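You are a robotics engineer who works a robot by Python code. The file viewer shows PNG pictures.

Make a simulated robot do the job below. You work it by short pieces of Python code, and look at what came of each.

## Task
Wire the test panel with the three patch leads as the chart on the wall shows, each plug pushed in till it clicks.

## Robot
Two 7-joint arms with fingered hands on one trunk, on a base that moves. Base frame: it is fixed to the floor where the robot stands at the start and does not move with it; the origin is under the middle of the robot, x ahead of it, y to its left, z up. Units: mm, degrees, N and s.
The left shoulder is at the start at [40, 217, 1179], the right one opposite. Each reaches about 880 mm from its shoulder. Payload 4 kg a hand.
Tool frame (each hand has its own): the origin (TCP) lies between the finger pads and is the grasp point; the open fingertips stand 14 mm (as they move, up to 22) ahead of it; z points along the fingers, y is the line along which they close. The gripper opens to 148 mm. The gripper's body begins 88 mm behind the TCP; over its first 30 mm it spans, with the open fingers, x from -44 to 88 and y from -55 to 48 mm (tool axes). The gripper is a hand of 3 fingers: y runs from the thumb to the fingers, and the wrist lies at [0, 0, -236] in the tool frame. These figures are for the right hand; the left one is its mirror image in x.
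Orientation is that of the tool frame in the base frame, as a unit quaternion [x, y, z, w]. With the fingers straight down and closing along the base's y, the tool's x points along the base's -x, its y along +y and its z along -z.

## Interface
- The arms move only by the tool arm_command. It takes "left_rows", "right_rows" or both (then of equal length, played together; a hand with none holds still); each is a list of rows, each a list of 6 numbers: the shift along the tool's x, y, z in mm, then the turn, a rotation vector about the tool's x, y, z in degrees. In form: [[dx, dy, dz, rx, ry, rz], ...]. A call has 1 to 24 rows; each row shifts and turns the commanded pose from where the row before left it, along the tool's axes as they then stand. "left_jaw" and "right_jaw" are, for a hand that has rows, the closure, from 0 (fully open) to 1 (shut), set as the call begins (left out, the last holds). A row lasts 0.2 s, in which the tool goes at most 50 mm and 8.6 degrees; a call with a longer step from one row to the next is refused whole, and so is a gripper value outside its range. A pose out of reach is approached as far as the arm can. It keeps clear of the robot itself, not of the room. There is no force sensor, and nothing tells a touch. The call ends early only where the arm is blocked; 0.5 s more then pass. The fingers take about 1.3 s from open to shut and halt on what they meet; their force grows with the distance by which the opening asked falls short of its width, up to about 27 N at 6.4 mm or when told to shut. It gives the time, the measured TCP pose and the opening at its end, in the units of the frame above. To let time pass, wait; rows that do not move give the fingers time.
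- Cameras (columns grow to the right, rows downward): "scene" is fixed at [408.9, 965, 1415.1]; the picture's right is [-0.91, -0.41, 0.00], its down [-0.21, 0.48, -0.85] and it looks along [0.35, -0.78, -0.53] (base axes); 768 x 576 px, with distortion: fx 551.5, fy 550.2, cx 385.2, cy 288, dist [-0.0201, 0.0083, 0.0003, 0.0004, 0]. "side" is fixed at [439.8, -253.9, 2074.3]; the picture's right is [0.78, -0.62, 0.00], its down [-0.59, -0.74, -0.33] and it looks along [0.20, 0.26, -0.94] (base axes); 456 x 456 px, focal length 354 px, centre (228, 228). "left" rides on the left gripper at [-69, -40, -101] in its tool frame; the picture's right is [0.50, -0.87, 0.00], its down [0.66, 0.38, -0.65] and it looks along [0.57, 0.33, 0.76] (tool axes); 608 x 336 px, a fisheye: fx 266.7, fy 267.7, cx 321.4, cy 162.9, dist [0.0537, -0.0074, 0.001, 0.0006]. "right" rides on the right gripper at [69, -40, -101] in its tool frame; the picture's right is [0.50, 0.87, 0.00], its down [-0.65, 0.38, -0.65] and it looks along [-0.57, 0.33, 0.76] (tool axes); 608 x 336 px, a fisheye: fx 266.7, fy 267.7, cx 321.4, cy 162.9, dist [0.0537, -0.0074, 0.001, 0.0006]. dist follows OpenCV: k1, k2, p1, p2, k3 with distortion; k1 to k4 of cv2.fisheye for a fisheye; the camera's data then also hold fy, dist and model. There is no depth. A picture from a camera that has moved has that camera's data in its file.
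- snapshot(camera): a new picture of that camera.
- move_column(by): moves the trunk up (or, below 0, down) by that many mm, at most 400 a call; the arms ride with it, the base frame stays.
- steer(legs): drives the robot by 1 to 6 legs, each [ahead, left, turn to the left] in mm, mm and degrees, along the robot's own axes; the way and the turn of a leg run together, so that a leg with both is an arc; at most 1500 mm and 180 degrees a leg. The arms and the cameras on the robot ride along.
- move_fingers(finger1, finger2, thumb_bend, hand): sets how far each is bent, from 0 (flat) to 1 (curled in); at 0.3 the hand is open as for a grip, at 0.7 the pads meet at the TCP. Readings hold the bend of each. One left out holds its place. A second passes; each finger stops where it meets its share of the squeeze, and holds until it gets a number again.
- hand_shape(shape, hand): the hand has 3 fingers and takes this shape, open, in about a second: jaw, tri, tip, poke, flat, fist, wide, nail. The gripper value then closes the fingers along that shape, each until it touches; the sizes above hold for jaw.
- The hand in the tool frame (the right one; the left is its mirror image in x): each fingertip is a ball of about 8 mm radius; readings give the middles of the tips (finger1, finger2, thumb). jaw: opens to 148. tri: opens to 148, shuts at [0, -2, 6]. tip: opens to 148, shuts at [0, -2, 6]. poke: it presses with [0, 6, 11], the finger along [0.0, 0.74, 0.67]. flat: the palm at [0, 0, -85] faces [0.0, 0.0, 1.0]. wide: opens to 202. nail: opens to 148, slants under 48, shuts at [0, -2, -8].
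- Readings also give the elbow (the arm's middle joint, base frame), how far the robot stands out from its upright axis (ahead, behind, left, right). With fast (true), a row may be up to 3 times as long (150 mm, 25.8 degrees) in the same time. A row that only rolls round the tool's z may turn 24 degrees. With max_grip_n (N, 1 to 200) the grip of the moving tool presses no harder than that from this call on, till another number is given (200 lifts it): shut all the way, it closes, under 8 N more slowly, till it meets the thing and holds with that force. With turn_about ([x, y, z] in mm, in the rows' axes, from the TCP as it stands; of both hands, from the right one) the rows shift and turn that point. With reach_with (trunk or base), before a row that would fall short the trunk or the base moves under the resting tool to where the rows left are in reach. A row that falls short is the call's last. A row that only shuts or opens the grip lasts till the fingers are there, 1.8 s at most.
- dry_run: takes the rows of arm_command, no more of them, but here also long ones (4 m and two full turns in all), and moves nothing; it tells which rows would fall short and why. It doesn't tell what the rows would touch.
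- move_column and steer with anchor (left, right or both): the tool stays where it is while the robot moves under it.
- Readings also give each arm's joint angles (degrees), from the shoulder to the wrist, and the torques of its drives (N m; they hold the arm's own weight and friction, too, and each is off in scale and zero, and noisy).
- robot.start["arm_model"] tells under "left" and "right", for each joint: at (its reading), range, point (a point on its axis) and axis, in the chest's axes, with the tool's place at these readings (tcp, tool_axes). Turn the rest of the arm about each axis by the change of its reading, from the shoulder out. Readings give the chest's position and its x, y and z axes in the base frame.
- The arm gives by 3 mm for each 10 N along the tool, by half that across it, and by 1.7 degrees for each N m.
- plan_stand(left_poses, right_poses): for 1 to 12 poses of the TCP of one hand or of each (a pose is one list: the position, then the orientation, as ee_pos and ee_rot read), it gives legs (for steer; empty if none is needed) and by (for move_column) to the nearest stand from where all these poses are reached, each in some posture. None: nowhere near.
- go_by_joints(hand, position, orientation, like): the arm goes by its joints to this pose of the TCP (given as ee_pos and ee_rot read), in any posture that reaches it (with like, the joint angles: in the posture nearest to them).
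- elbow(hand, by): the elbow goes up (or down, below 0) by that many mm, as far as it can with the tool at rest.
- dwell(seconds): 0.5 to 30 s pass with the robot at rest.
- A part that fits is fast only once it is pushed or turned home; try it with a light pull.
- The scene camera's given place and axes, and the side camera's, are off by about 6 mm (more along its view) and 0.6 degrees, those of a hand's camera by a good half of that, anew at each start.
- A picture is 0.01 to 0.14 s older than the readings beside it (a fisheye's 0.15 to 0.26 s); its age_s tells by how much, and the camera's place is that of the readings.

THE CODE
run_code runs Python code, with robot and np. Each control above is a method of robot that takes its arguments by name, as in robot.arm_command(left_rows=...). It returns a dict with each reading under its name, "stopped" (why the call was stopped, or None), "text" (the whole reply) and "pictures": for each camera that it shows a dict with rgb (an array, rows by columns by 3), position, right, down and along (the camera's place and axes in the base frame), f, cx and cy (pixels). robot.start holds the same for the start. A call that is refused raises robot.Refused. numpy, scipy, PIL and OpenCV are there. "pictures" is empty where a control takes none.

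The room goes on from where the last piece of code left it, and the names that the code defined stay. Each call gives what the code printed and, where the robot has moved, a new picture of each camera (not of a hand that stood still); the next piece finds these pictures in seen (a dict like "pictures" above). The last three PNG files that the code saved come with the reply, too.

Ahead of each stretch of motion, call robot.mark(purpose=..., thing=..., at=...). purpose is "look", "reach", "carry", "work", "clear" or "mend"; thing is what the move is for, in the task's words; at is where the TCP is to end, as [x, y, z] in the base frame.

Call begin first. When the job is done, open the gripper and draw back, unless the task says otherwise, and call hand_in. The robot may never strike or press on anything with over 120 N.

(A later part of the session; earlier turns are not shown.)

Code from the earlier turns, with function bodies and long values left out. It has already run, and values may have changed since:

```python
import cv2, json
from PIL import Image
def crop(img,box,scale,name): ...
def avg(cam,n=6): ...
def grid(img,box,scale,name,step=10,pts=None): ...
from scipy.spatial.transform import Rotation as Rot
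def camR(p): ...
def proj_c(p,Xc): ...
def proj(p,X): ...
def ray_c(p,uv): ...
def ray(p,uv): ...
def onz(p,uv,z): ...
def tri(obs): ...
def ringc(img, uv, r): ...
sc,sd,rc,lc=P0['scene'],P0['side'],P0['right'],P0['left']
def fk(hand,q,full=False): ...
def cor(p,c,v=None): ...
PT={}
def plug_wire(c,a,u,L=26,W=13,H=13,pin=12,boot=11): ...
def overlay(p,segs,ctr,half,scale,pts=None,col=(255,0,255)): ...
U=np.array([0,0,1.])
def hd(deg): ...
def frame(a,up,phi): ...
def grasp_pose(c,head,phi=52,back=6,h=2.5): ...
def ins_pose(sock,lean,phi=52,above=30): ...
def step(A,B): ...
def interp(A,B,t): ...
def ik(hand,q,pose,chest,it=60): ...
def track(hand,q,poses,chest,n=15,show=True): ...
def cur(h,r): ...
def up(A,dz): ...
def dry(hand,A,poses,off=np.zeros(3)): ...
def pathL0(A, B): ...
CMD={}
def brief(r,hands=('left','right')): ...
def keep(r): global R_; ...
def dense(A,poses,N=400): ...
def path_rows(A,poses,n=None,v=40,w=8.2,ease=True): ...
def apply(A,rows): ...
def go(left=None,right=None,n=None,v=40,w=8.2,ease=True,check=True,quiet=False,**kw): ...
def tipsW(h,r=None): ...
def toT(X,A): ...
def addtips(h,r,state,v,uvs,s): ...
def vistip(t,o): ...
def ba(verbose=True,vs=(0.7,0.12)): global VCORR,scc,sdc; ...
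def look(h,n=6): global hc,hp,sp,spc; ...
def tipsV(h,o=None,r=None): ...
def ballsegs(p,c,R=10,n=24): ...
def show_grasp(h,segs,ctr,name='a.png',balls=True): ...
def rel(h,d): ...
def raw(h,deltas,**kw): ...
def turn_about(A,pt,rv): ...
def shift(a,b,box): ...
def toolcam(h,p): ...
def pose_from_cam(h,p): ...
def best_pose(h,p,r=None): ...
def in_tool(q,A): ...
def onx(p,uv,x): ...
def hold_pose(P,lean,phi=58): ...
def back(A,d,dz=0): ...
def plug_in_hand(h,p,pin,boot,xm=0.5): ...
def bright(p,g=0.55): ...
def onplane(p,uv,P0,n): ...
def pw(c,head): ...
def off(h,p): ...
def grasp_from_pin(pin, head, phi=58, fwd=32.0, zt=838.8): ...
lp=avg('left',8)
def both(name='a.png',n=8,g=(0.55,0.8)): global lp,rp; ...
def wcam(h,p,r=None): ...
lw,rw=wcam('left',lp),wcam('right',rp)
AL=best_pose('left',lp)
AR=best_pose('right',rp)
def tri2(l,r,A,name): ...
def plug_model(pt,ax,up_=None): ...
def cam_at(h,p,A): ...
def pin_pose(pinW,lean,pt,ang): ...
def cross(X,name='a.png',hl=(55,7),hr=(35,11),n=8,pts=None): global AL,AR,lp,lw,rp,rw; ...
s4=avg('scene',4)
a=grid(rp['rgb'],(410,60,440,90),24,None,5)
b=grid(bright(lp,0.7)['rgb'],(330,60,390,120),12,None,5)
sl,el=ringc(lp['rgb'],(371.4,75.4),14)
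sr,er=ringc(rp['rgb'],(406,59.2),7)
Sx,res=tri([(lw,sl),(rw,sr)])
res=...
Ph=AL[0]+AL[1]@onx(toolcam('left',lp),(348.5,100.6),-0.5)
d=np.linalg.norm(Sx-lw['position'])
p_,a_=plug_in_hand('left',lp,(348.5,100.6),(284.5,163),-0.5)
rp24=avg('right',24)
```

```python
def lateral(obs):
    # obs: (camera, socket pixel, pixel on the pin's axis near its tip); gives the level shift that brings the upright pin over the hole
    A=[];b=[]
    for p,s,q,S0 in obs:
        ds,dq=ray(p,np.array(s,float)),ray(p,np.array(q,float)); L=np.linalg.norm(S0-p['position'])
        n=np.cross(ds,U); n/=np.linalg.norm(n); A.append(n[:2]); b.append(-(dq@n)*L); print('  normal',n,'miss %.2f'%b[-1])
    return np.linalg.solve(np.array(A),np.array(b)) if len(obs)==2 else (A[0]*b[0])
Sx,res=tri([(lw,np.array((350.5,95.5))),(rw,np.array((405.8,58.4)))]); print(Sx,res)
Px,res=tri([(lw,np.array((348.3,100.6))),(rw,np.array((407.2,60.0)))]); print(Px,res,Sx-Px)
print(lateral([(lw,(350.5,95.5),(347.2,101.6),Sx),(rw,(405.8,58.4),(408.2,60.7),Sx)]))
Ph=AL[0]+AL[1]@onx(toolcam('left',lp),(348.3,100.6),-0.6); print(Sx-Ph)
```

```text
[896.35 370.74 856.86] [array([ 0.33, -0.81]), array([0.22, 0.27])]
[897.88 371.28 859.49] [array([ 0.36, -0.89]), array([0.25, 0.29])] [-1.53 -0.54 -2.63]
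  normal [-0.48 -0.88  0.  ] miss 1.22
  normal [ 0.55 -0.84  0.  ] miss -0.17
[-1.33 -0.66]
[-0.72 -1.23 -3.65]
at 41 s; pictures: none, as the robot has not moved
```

```python
robot.mark(purpose='work',thing='yellow plug into the JOYSTICK socket',at=rel('left',[-1.2,-0.8,-10])[0].round().tolist())
r=raw('left',[[-1.2,-0.8,-0.5],[0,0,-1.5],[0,0,-2],[0,0,-2],[0,0,-2],[0,0,-2]])
cross(Sx+U*14,hl=(48,8),hr=(24,16),n=8)
```

```text
t 43.1 stopped None base [177.4, 261.9, -0.1] chest [184.0, 259.9, 1179.5]
left [886.3, 387.4, 882.8] off cmd (base) [-1.   3.1  3.4] rot [ 0.1 -0.3  0.2] w 5.1 bend [0.66, 0.67, 0.69] tips [[-11.8, 8.4, 7.5], [10.3, 8.0, 7.2], [-0.8, -8.6, 5.9]]
   q [59.3, 28.9, -53.1, 61.7, -104.3, 60.7, 117.4] elbow [517.3, 629.3, 1024.9] tau [18.57, 2.91, 4.64, 3.38, 0.22, 0.03, 0.0]
at 43 s; pictures: scene, left, side, a.png
```

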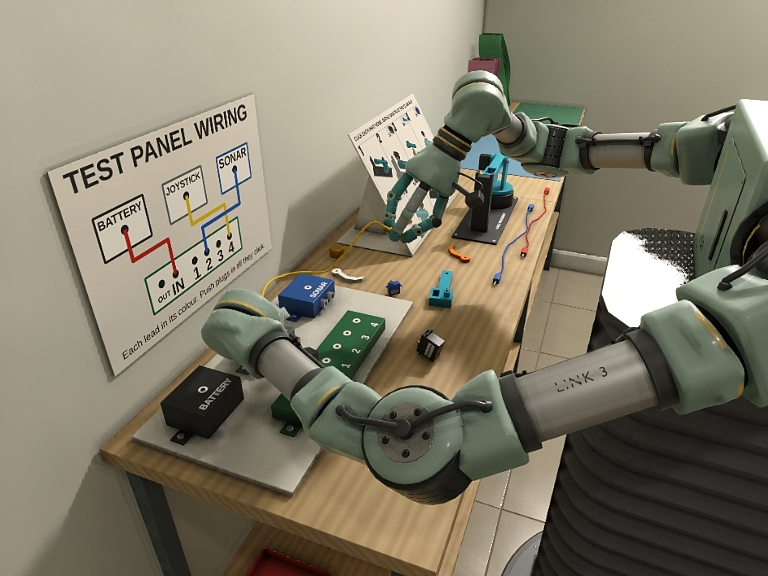

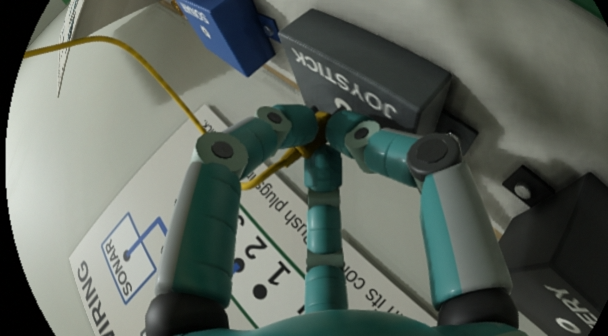

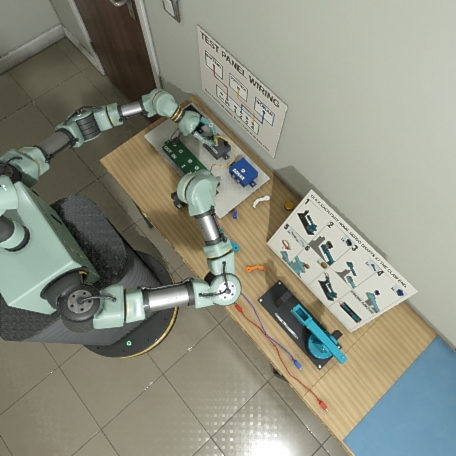

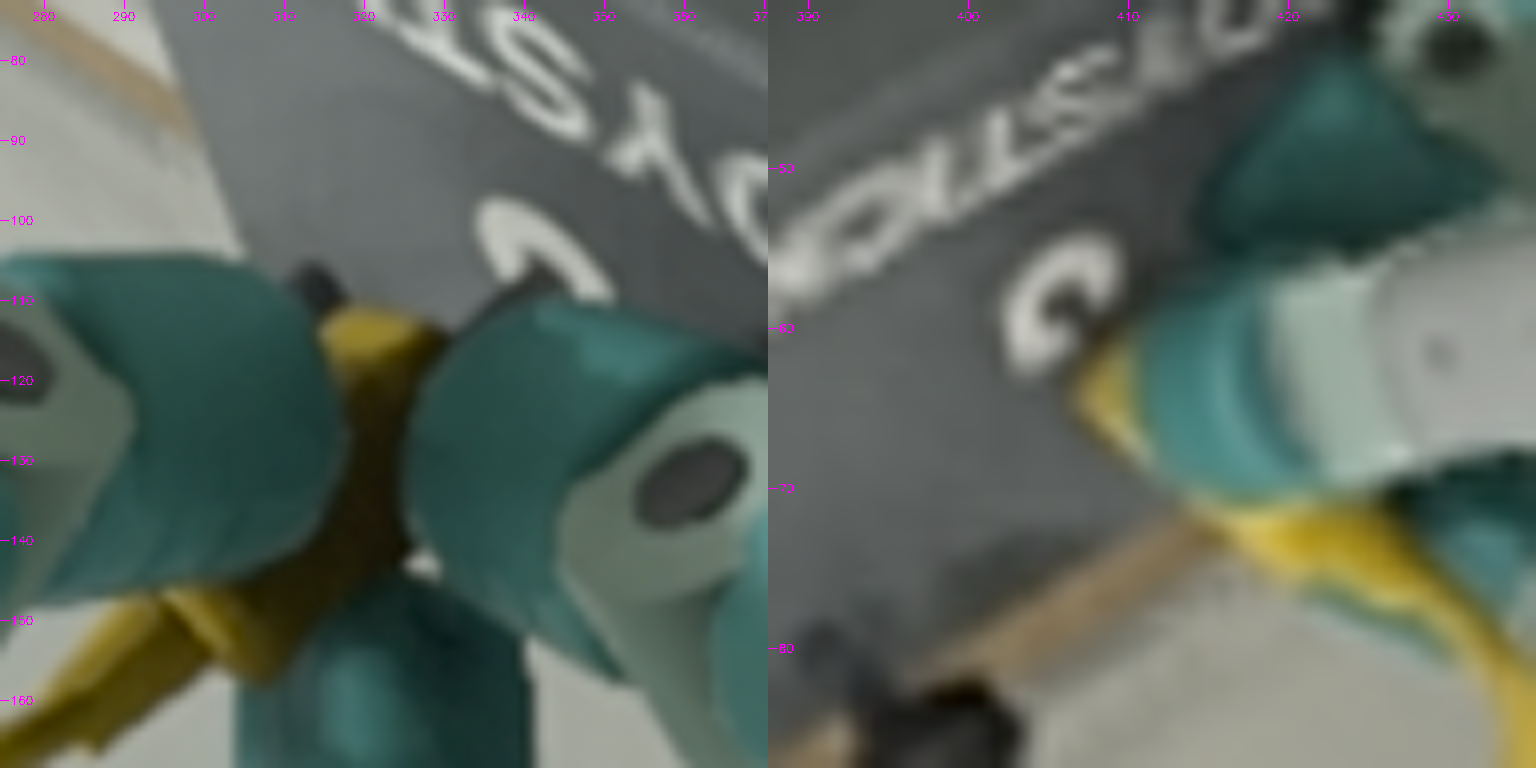

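```python
tc=toolcam('left',lp)
s_=onx(tc,(342.5,106.8),-0.6); b_=onx(tc,(282.5,163.5),-0.6); a_=(s_-b_)/np.linalg.norm(s_-b_)
print(s_,b_,'boot end to the face',np.linalg.norm(s_-b_),'angle',np.degrees(np.arctan2(-a_[1],a_[2])),'world',AL[1]@a_, AL[0]+AL[1]@s_)
Pt=np.array([-0.6,8.2,8.2]); Pw=CMD['left'][0]+CMD['left'][1]@Pt
axw=np.cross(hd(122),U)
B=turn_about(CMD['left'],Pw,axw*26); B=up(B,-1.5); print(B[0],B[1][:,2])
print(dry('left',CMD['left'],[B,up(B,-15)]))
```

```text
[ -0.6  -10.96  27.45] [-0.6  25.75  1.08] boot end to the face 45.200219738319305 angle 54.304741164845275 world [-0.01  0.02 -1.  ] [894.2  373.45 857.81]
[887.54 383.94 883.14] [ 0.24 -0.38 -0.89]
every row is in reach
left fingertips at the last pose, as now bent (base frame): [[882.0, 371.0, 868.0], [901.0, 382.0, 868.0], [884.0, 389.0, 861.0]]
at 43 s; pictures: scene, side
```

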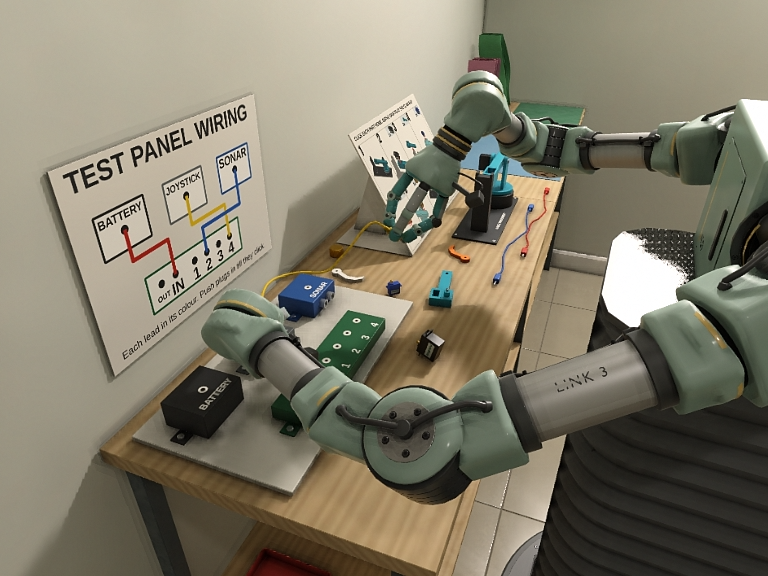

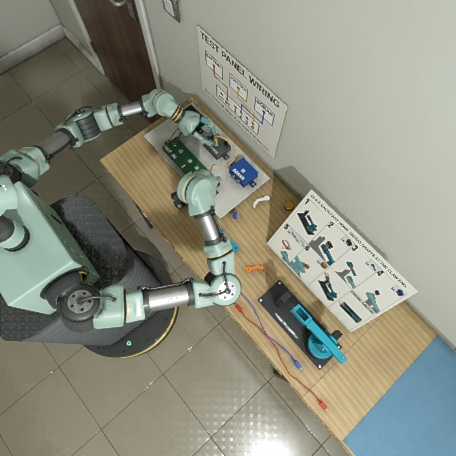

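```python
robot.mark(purpose='work',thing='yellow plug into the JOYSTICK socket',at=B[0].round().tolist())
Bm=up(turn_about(CMD['left'],Pw,axw*13),-0.75)
r=go(left=[Bm,B],w=3.5)
cross(Sx+U*16,hl=(48,8),hr=(24,16),n=8)
```

```text
rows 9
t 45.5 stopped None base [177.4, 261.9, -0.1] chest [183.9, 259.4, 1179.5]
left [885.6, 385.2, 884.7] off cmd (base) [-1.9  1.3  1.6] rot [-0.1 -0.2  0.1] w 0.3 bend [0.7, 0.69, 0.69] tips [[-5.0, 6.3, 5.3], [10.2, -1.8, 6.9], [-0.8, -8.6, 5.9]]
   q [75.7, 20.9, -71.7, 50.6, -117.3, 80.4, 124.1] elbow [562.0, 577.7, 1101.7] tau [23.62, 1.35, 5.24, 0.76, -0.34, -0.45, 0.02]
at 46 s; pictures: scene, left, side, a.png
```

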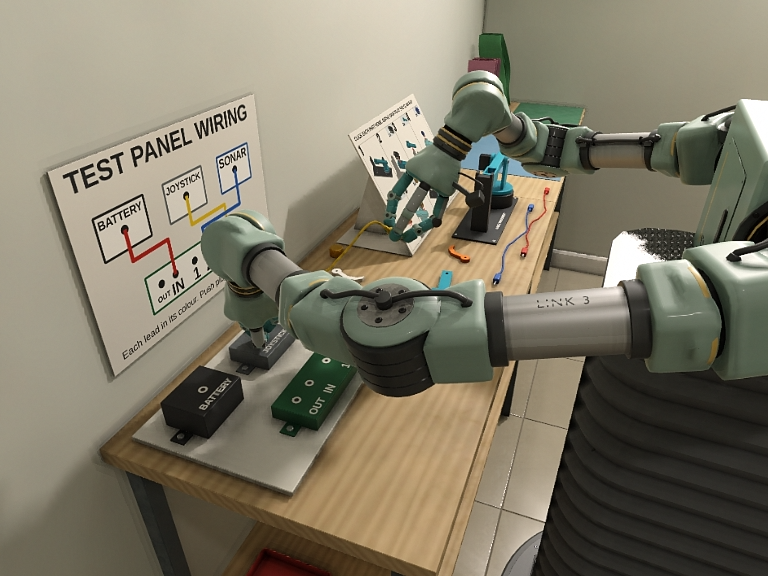

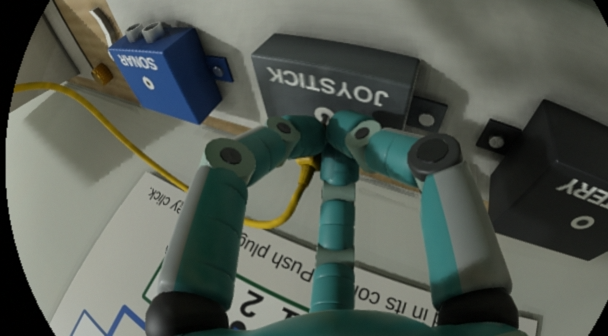

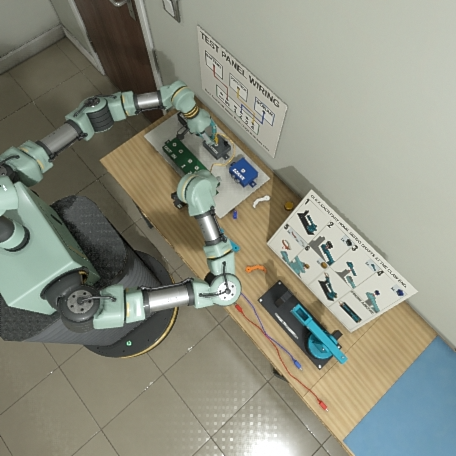

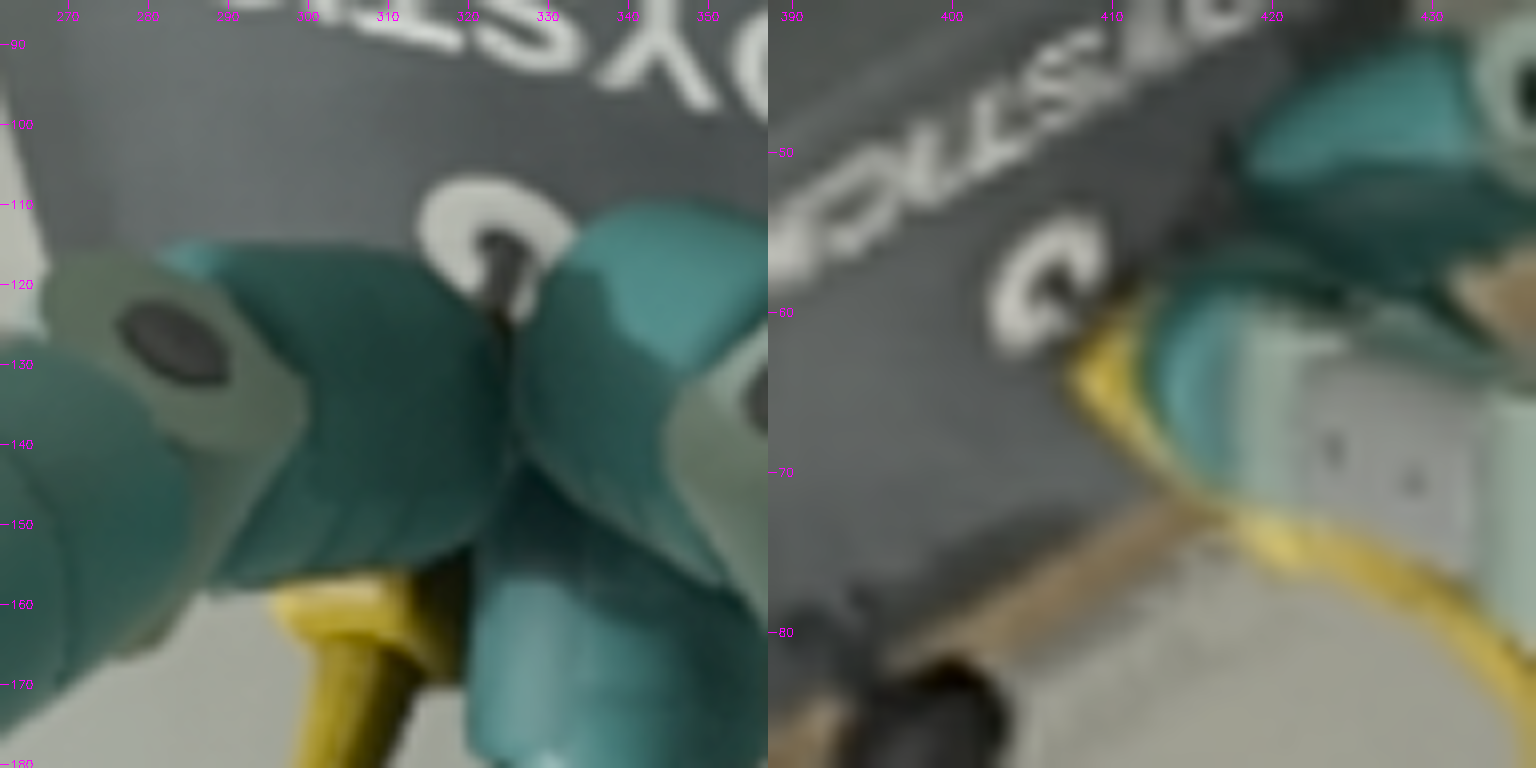

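```python
Sx,res=tri([(lw,np.array((323.9,115.6))),(rw,np.array((405.9,58.2)))]); print('socket',Sx,res,toT(Sx,AL))
def mk(pinW,ax,roll,hdg=0):
    e1=hd(hdg+roll); n=e1-ax*(e1@ax); return plug_model(pinW,ax,n)
ims=[]
for roll in(0,25):
    sg=mk(Sx-U*4.6,-U,roll,122)
    ims.append(np.hstack([overlay(lw,sg,Sx+U*26,55,7),overlay(rw,sg,Sx+U*26,24,16)[:770,:770] if False else cv2.resize(overlay(rw,sg,Sx+U*26,24,16),(770,770))]))
Image.fromarray(np.vstack(ims)).save('a.png')
for hgt in(12,23,35,45): print(hgt,toT(Sx+U*hgt,AL))
```

```text
socket [897.72 371.79 855.5 ] [array([ 0.28, -0.69]), array([0.12, 0.28])] [[ 2.78  2.54 34.91]]
12 [[ 2.81  8.02 24.23]]
23 [[ 2.83 13.03 14.44]]
35 [[ 2.86 18.5   3.76]]
45 [[ 2.88 23.06 -5.14]]
at 46 s; pictures: a.png
```

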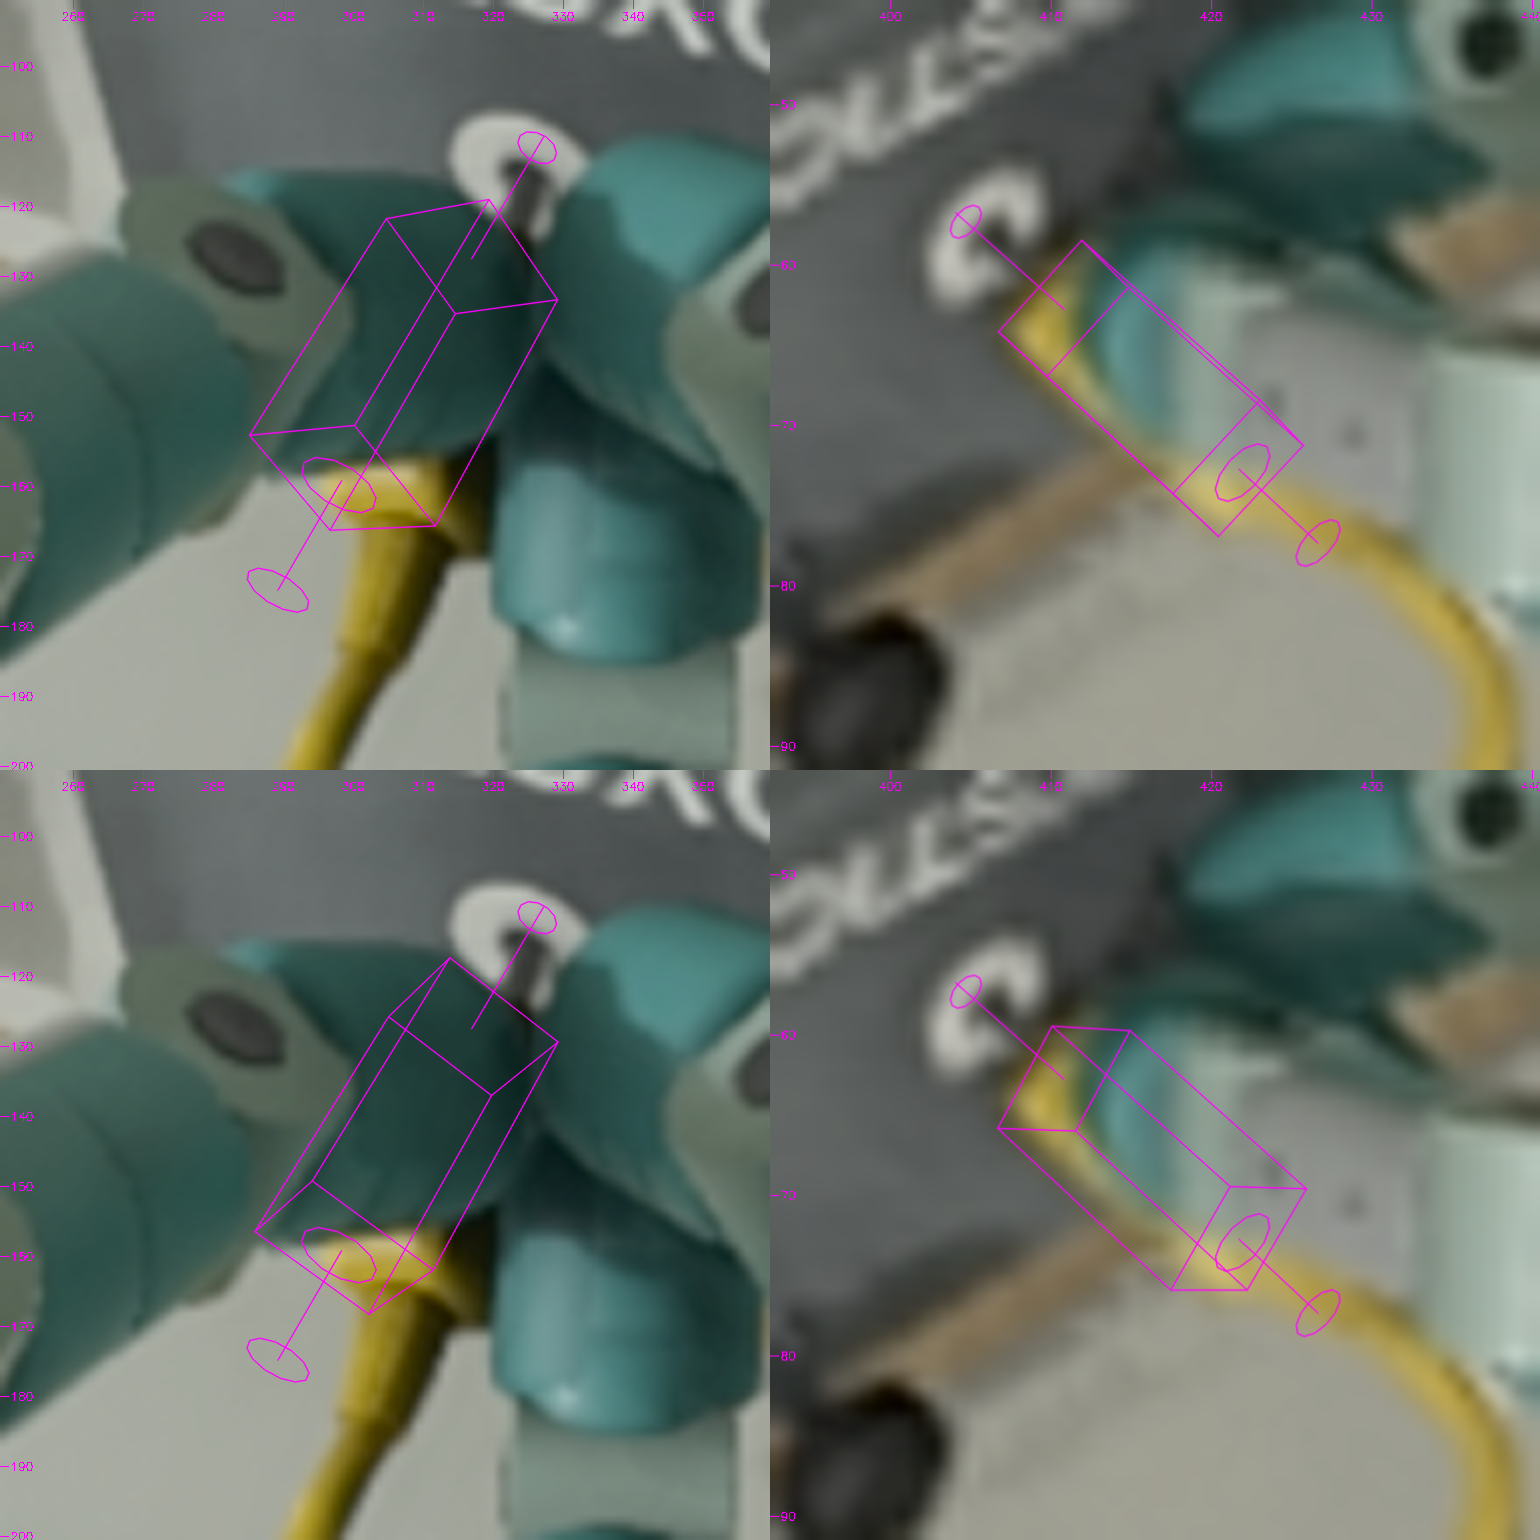

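```python
for uvr in[(426.5,76),(428,77),(425,75.3)]:
    Bx,res=tri([(lw,np.array((302.7,185.5))),(rw,np.array(uvr)+[0,0])]); a=(Sx-Bx); print(Bx,np.round(res,1).tolist(),'len',np.linalg.norm(a),'lean',np.degrees(np.arccos(-a[2]/np.linalg.norm(a))),'toward',np.degrees(np.arctan2(-a[1],-a[0])),'tool',toT(Bx,AL))
Bx,res=tri([(lw,np.array((302.7,185.5))),(rw,np.array((426.5,76)))]); a=(Sx-Bx)/np.linalg.norm(Sx-Bx)
ims=[]
for roll in(-20,-40):
    sg=mk(Bx+a*50,a,roll,122)
    ims.append(np.hstack([overlay(lw,sg,Sx+U*26,55,7),cv2.resize(overlay(rw,sg,Sx+U*26,24,16),(770,770))]))
Image.fromarray(np.vstack(ims)).save('a.png')
for t in tipsW('left'):
    d=t-Sx; print('tip',t,'along',-(d@a),'radial',np.linalg.norm(d-a*(d@a)))
sd3=avg('side',6); s5=avg('scene',6)
Image.fromarray(np.hstack([grid(bright(s5,0.7)['rgb'],(235,300,295,360),12,None,5),grid(sd3['rgb'],(195,115,235,155),18,None,5)])).save('b.png')
```

```text
[905.21 377.67 897.24] [[1.1, -4.8], [1.2, 1.5]] len 42.809964931514294 lean 12.85331199865965 toward 38.07819707452087 tool [[12.35 20.67 -2.68]]
[904.83 378.13 898.74] [[0.6, -2.6], [0.6, 0.8]] len 44.27769169752426 lean 12.425752338706602 toward 41.667419369071375 tool [[12.27 20.83 -4.29]]
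[905.96 377.12 895.73] [[1.5, -6.7], [1.6, 2.0]] len 41.40860133250835 lean 13.70742289301767 toward 32.86431041280015 tool [[12.68 20.75 -0.94]]
tip [885.63 375.75 882.86] along 25.099854331172384 radial 16.745648532983473
tip [895.08 389.3  877.76] along 23.646404834820963 radial 15.809254323352745
tip [882.31 388.98 875.52] along 19.175125480867397 radial 23.78053586186112
at 46 s; pictures: a.png, b.png
```

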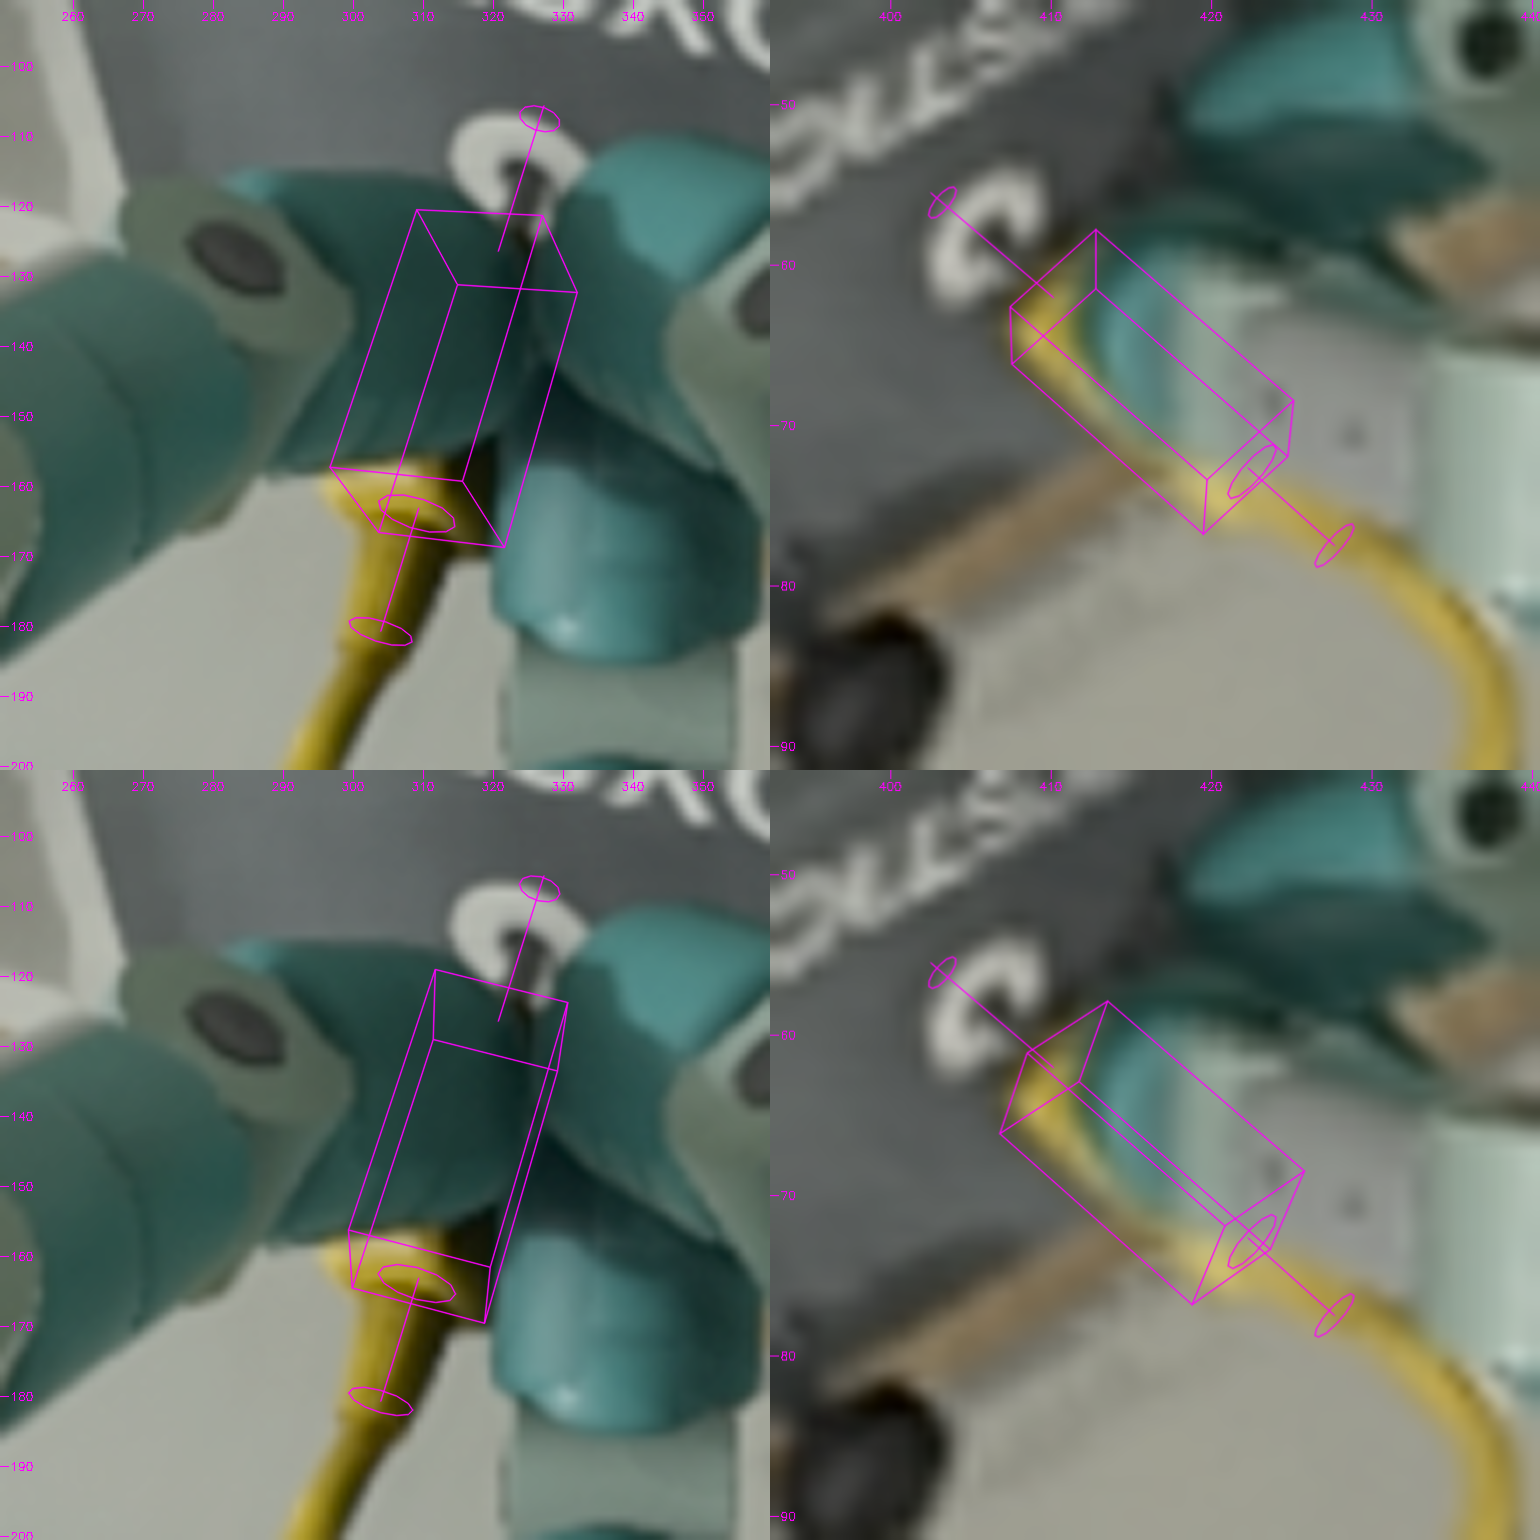

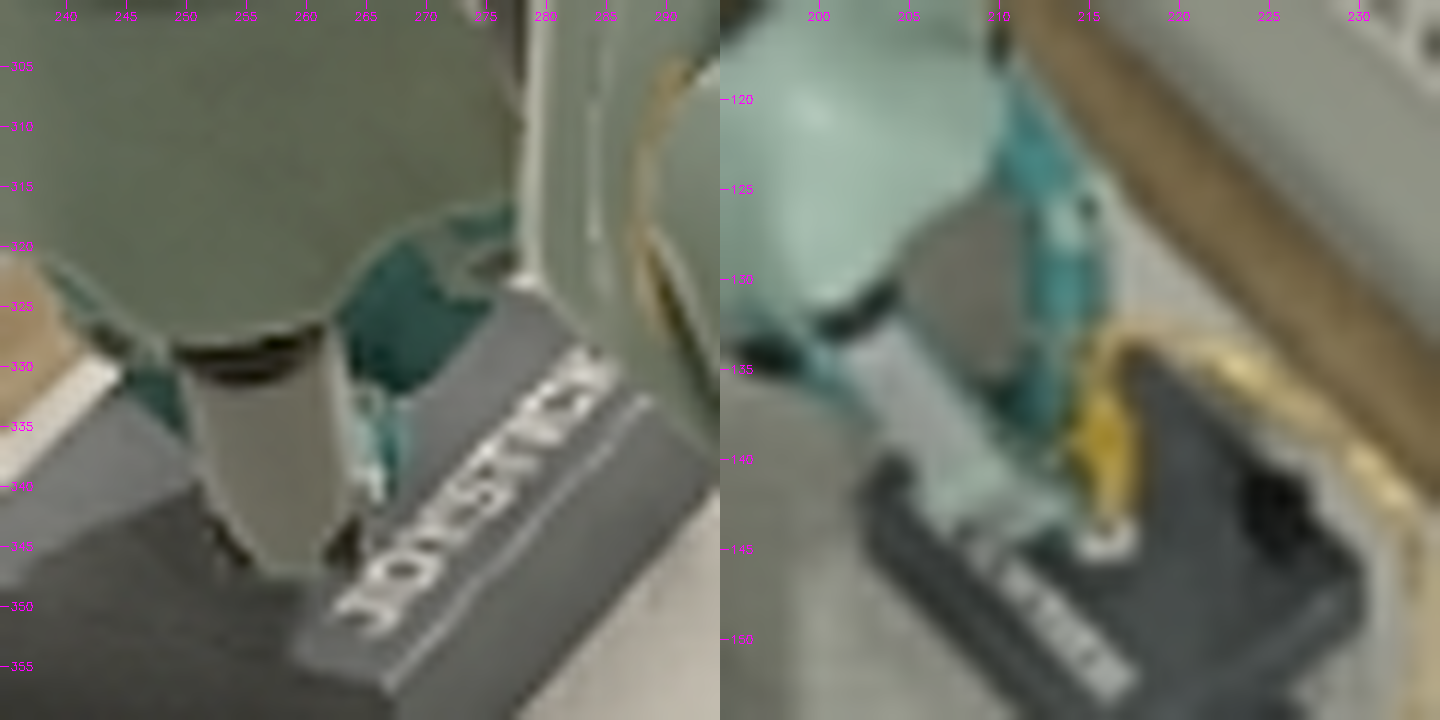

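```python
robot.mark(purpose='mend',thing='yellow plug in the JOYSTICK socket',at=(Sx+U*35).round().tolist())
r=go(left=rel('left',hd(135)*9),v=6,quiet=True)
r=raw('left',[hd(32)*2,hd(32)*2],left_jaw=0.72)
cross(Sx+U*22,hl=(55,7),hr=(24,16),n=8)
```

```text
t 47.5 stopped None base [177.4, 261.9, -0.1] chest [184.6, 259.5, 1179.5]
left [883.4, 393.1, 886.0] off cmd (base) [-1.2  0.7  2.9] rot [-0.1 -0.3  0.1] w 42.1 bend [0.59, 0.59, 0.59] tips [[-25.3, 14.1, 5.8], [24.9, 13.8, 5.3], [-0.3, -29.0, 6.5]]
   q [75.6, 22.3, -71.6, 51.9, -117.2, 80.4, 124.0] elbow [560.2, 588.3, 1102.3] tau [23.23, 0.52, 5.39, 1.38, 0.22, 0.0, -0.02]
Traceback (most recent call last):
  File "code53", line 5, in <module>
    cross(Sx+U*22,hl=(55,7),hr=(24,16),n=8)
    ~~~~~^^^^^^^^^^^^^^^^^^^^^^^^^^^^^^^^^^
  File "code43", line 12, in cross
    Image.fromarray(np.hstack([a,b])).save(name)
                    ~~~~~~~~~^^^^^^^
ValueError: all the input array dimensions except for the concatenation axis must match exactly, but along dimension 0, the array at index 0 has size 770 and the array at index 1 has size 768
at 47 s; pictures: scene, left, side
```

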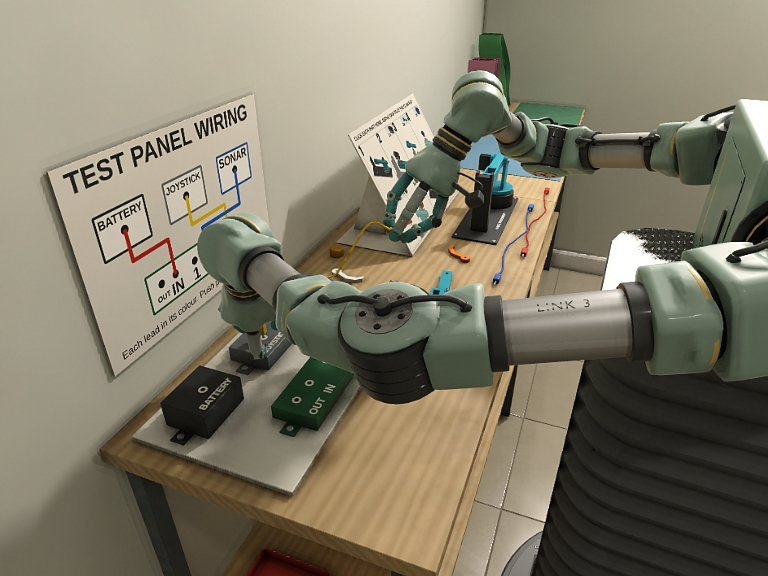

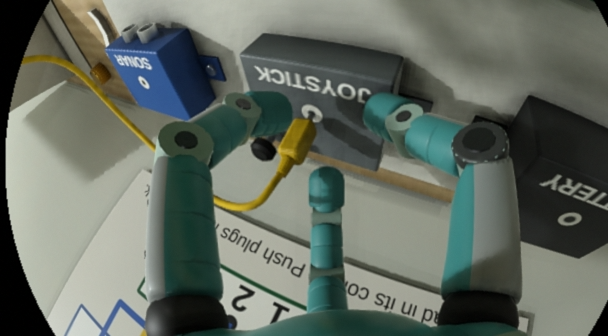

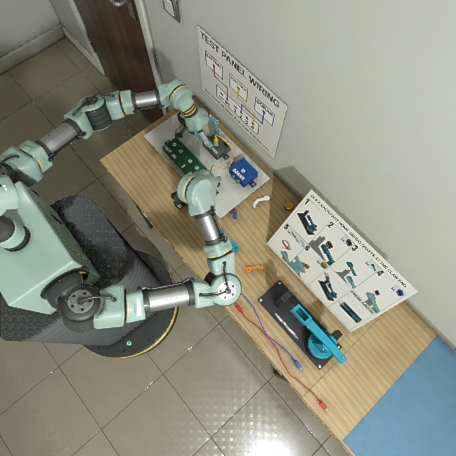

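```python
def hcat(ims,H=770): return np.hstack([cv2.resize(i,(int(i.shape[1]*H/i.shape[0]),H)) for i in ims])
def cross(X,name='a.png',hl=(55,7),hr=(35,11),n=8,pts=None,segs=[]):
    global lp,rp,lw,rw,AL,AR
    lp=avg('left',n); rp=avg('right',n); lw,rw=wcam('left',bright(lp,0.7)),wcam('right',bright(rp,0.8))
    AL=best_pose('left',lp); AR=best_pose('right',rp)
    a=overlay(lw,segs,X,hl[0],hl[1],None if pts is None else proj(lw,pts)); b=overlay(rw,segs,X,hr[0],hr[1],None if pts is None else proj(rw,pts))
    Image.fromarray(hcat([a,b])).save(name)
cross(Sx+U*22,hl=(48,8),hr=(24,16),n=8)
```

```text
at 47 s; pictures: a.png
```

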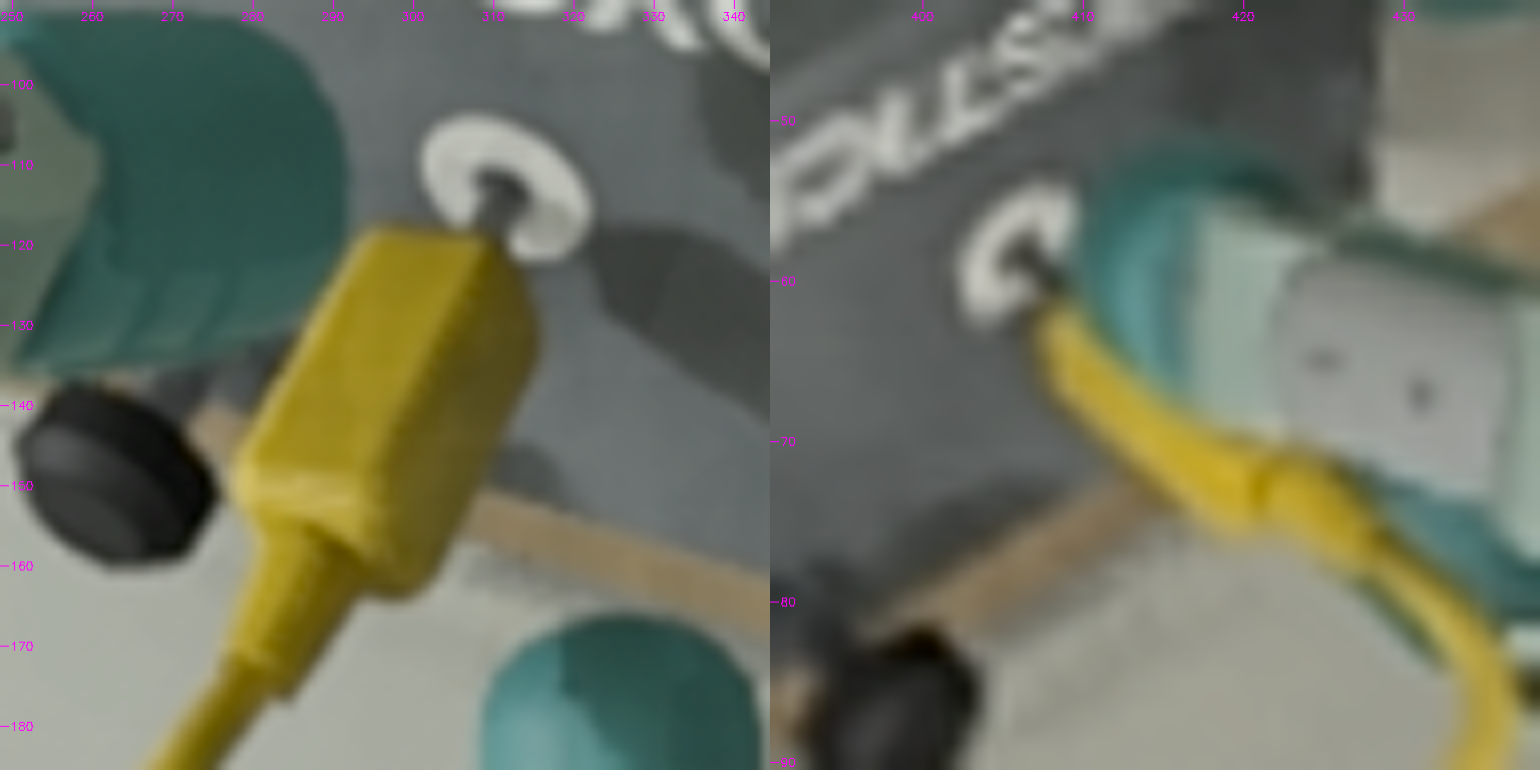

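```python
Sx,res=tri([(lw,np.array((311.3,113))),(rw,np.array((405.9,58.3)))]); print('socket',Sx,np.round(res,1).tolist())
Bx,res=tri([(lw,np.array((280.3,173.8))),(rw,np.array((427.4,76.9)))]); a=(Sx-Bx); print(Bx,np.round(res,1).tolist(),'len',np.linalg.norm(a),'lean',np.degrees(np.arccos(-a[2]/np.linalg.norm(a))),'toward',np.degrees(np.arctan2(-a[1],-a[0])))
a=a/np.linalg.norm(a); ims=[]
for roll in(-10,-25):
    sg=mk(Bx+a*50,a,roll,122)
    ims.append(hcat([overlay(lw,sg,Sx+U*24,48,8),overlay(rw,sg,Sx+U*24,24,16)]))
Image.fromarray(np.vstack(ims)).save('a.png')
def tilted(thumb,tilt,toward):
    Q=frame(-U,hd(thumb),90); return Rot.from_rotvec(np.cross(U,hd(toward))*np.radians(tilt)).as_matrix()@Q
oL=off('left',lp); print(oL)
Cc=Bx+a*17.5
for th,ti,to in[(112,19,150),(112,16,165)]:
    Q=tilted(th,ti,to); G=(Cc-Q@np.array([0,0,6.5])-oL,Q); print(G[0],Q[:,2],np.linalg.norm(step(CMD['left'],G)[3:]),dry('left',CMD['left'],[G,up(G,-16),up(G,60)]))
```

```text
socket [896.88 371.   856.18] [[0.2, -0.4], [0.1, 0.2]]
[898.65 373.48 900.77] [[0.2, -0.7], [0.2, 0.2]] len 44.69457416492713 lean 3.908718515877171 toward 54.378757382355126
[-0.81  0.74  2.74]
[896.94 372.83 886.71] [ 0.28 -0.16 -0.95] 17.99028201113495 every row is in reach
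left fingertips at the last pose, as now bent (base frame): [[880.0, 351.0, 942.0], [925.0, 371.0, 952.0], [888.0, 400.0, 936.0]]
[897.04 372.23 886.82] [ 0.27 -0.07 -0.96] 22.381293697519066 every row is in reach
left fingertips at the last pose, as now bent (base frame): [[880.0, 351.0, 940.0], [925.0, 370.0, 951.0], [887.0, 400.0, 938.0]]
at 47 s; pictures: scene, side, a.png
```

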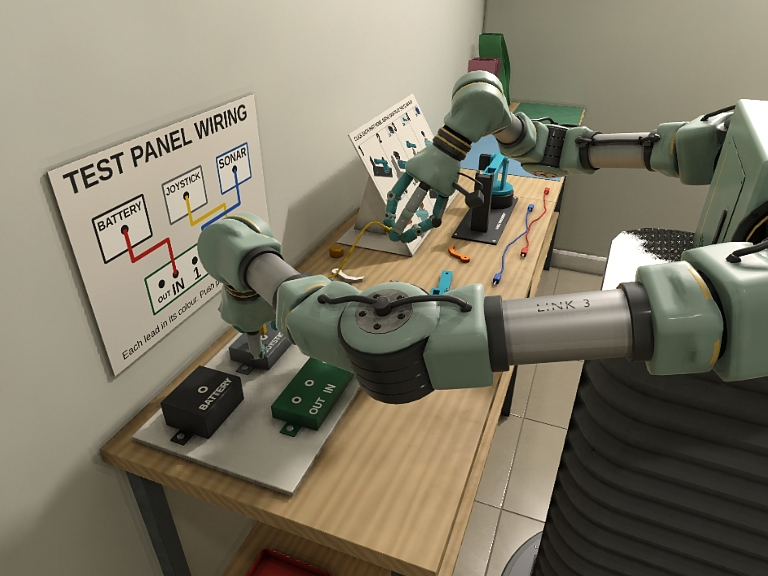

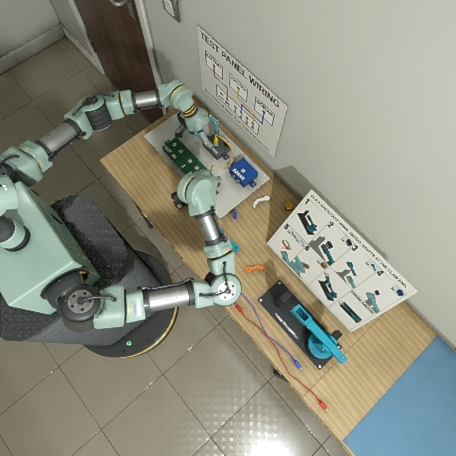

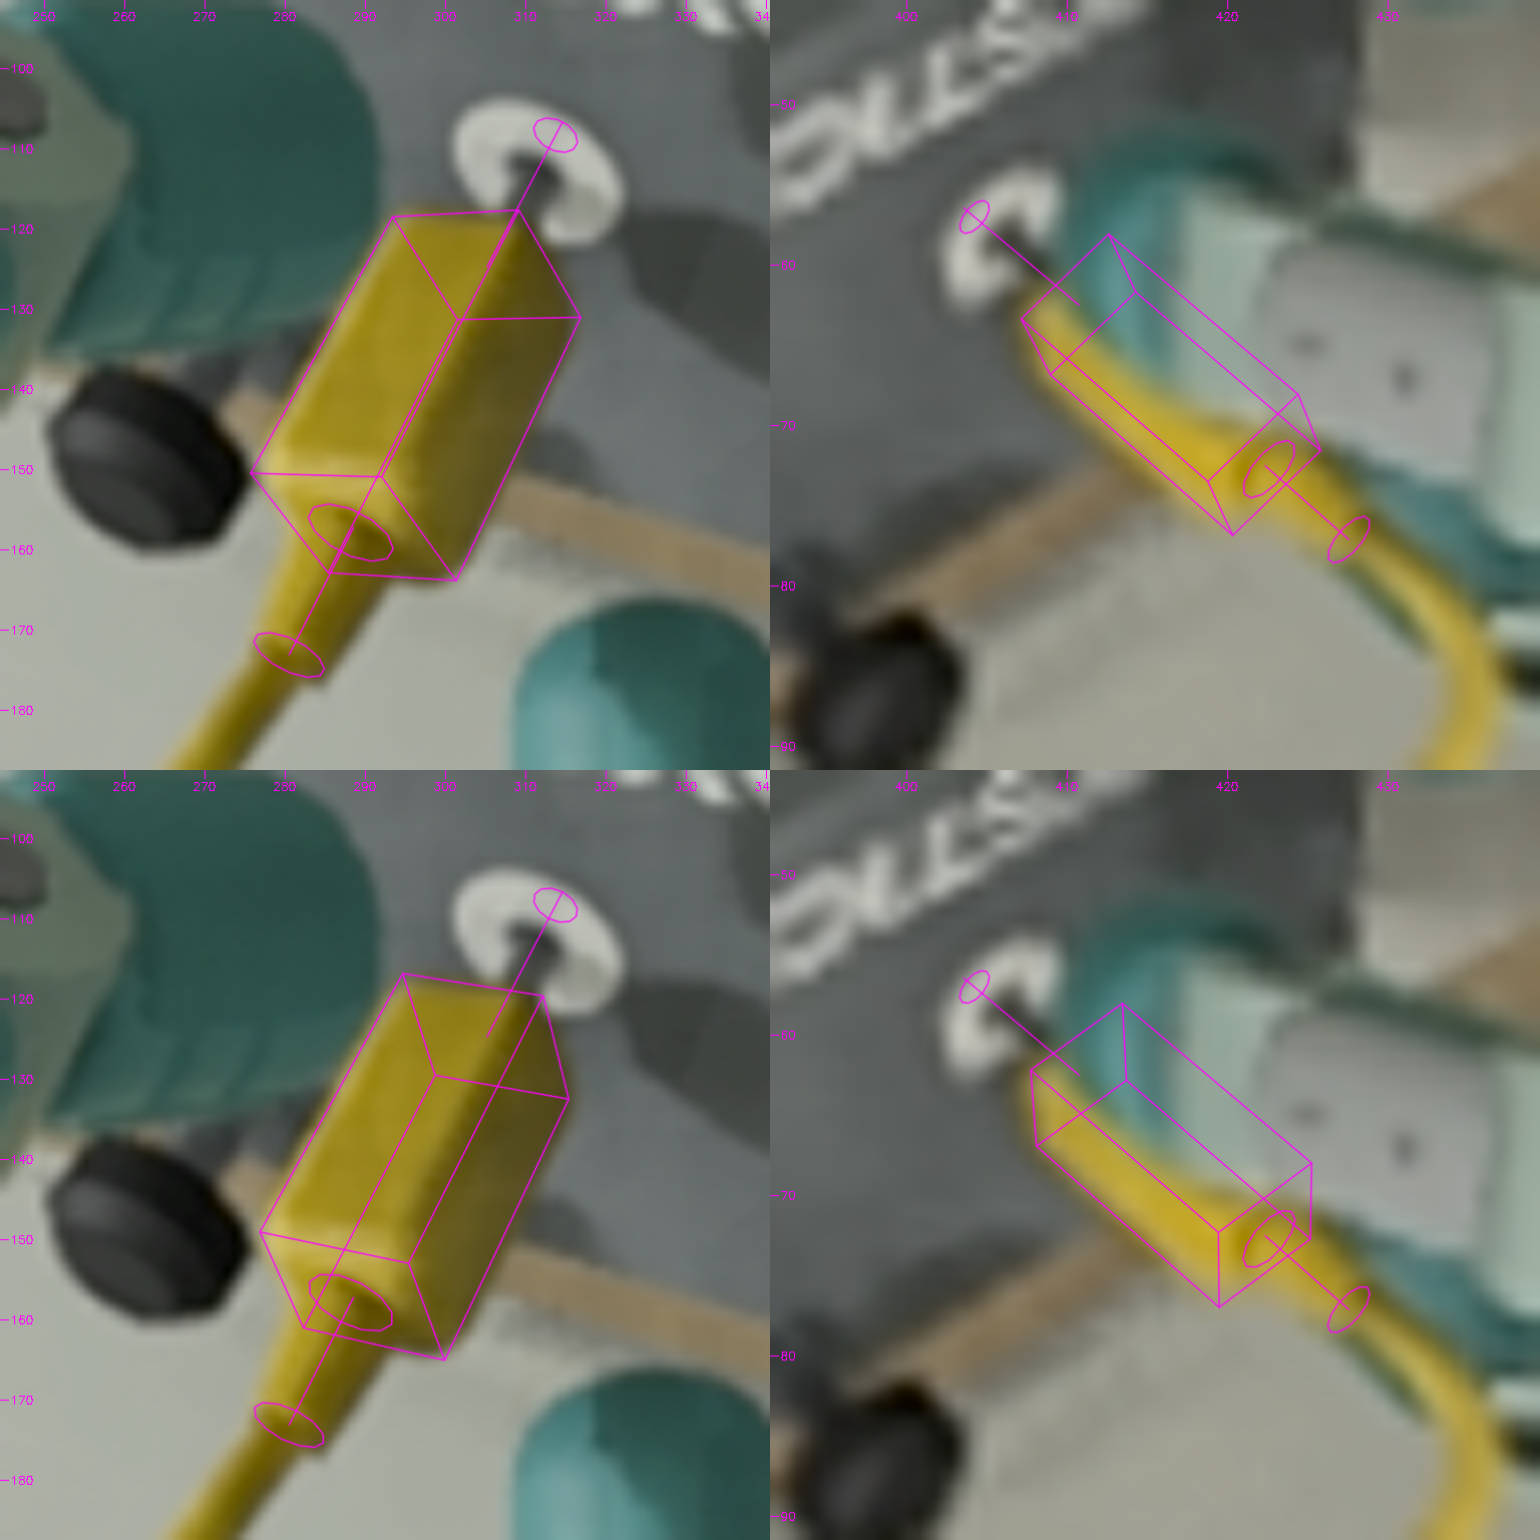

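```python
Cc=Sx+U*26.3+np.r_[(Bx-Sx)[:2]*0.3,0]
Q=tilted(112,16,152); G=(Cc-Q@np.array([0,0,6.5])-oL,Q)
robot.mark(purpose='reach',thing='yellow plug in the JOYSTICK socket',at=G[0].round().tolist())
r=go(left=G,w=5,v=8,quiet=True)
if r:
    r=raw('left',[[0,0,0]],left_jaw=1.0)
    cross(Sx+U*22,hl=(48,8),hr=(24,16),n=8)
```

```text
t 51.4 stopped None base [177.4, 261.9, -0.1] chest [184.7, 260.2, 1179.1]
left [896.1, 373.9, 888.4] off cmd (base) [-0.5  2.1  2.4] rot [ 0.1 -0.2  0.1] w 11.2 bend [0.66, 0.69, 0.67] tips [[-12.4, 7.6, 5.6], [9.9, 4.3, 5.0], [0.3, -10.9, 4.2]]
   q [82.0, 12.3, -83.0, 44.1, -125.4, 85.3, 119.3] elbow [581.6, 522.9, 1130.6] tau [24.74, -0.43, 5.14, 0.74, -0.22, -0.56, -0.04]
at 51 s; pictures: scene, left, side, a.png
```

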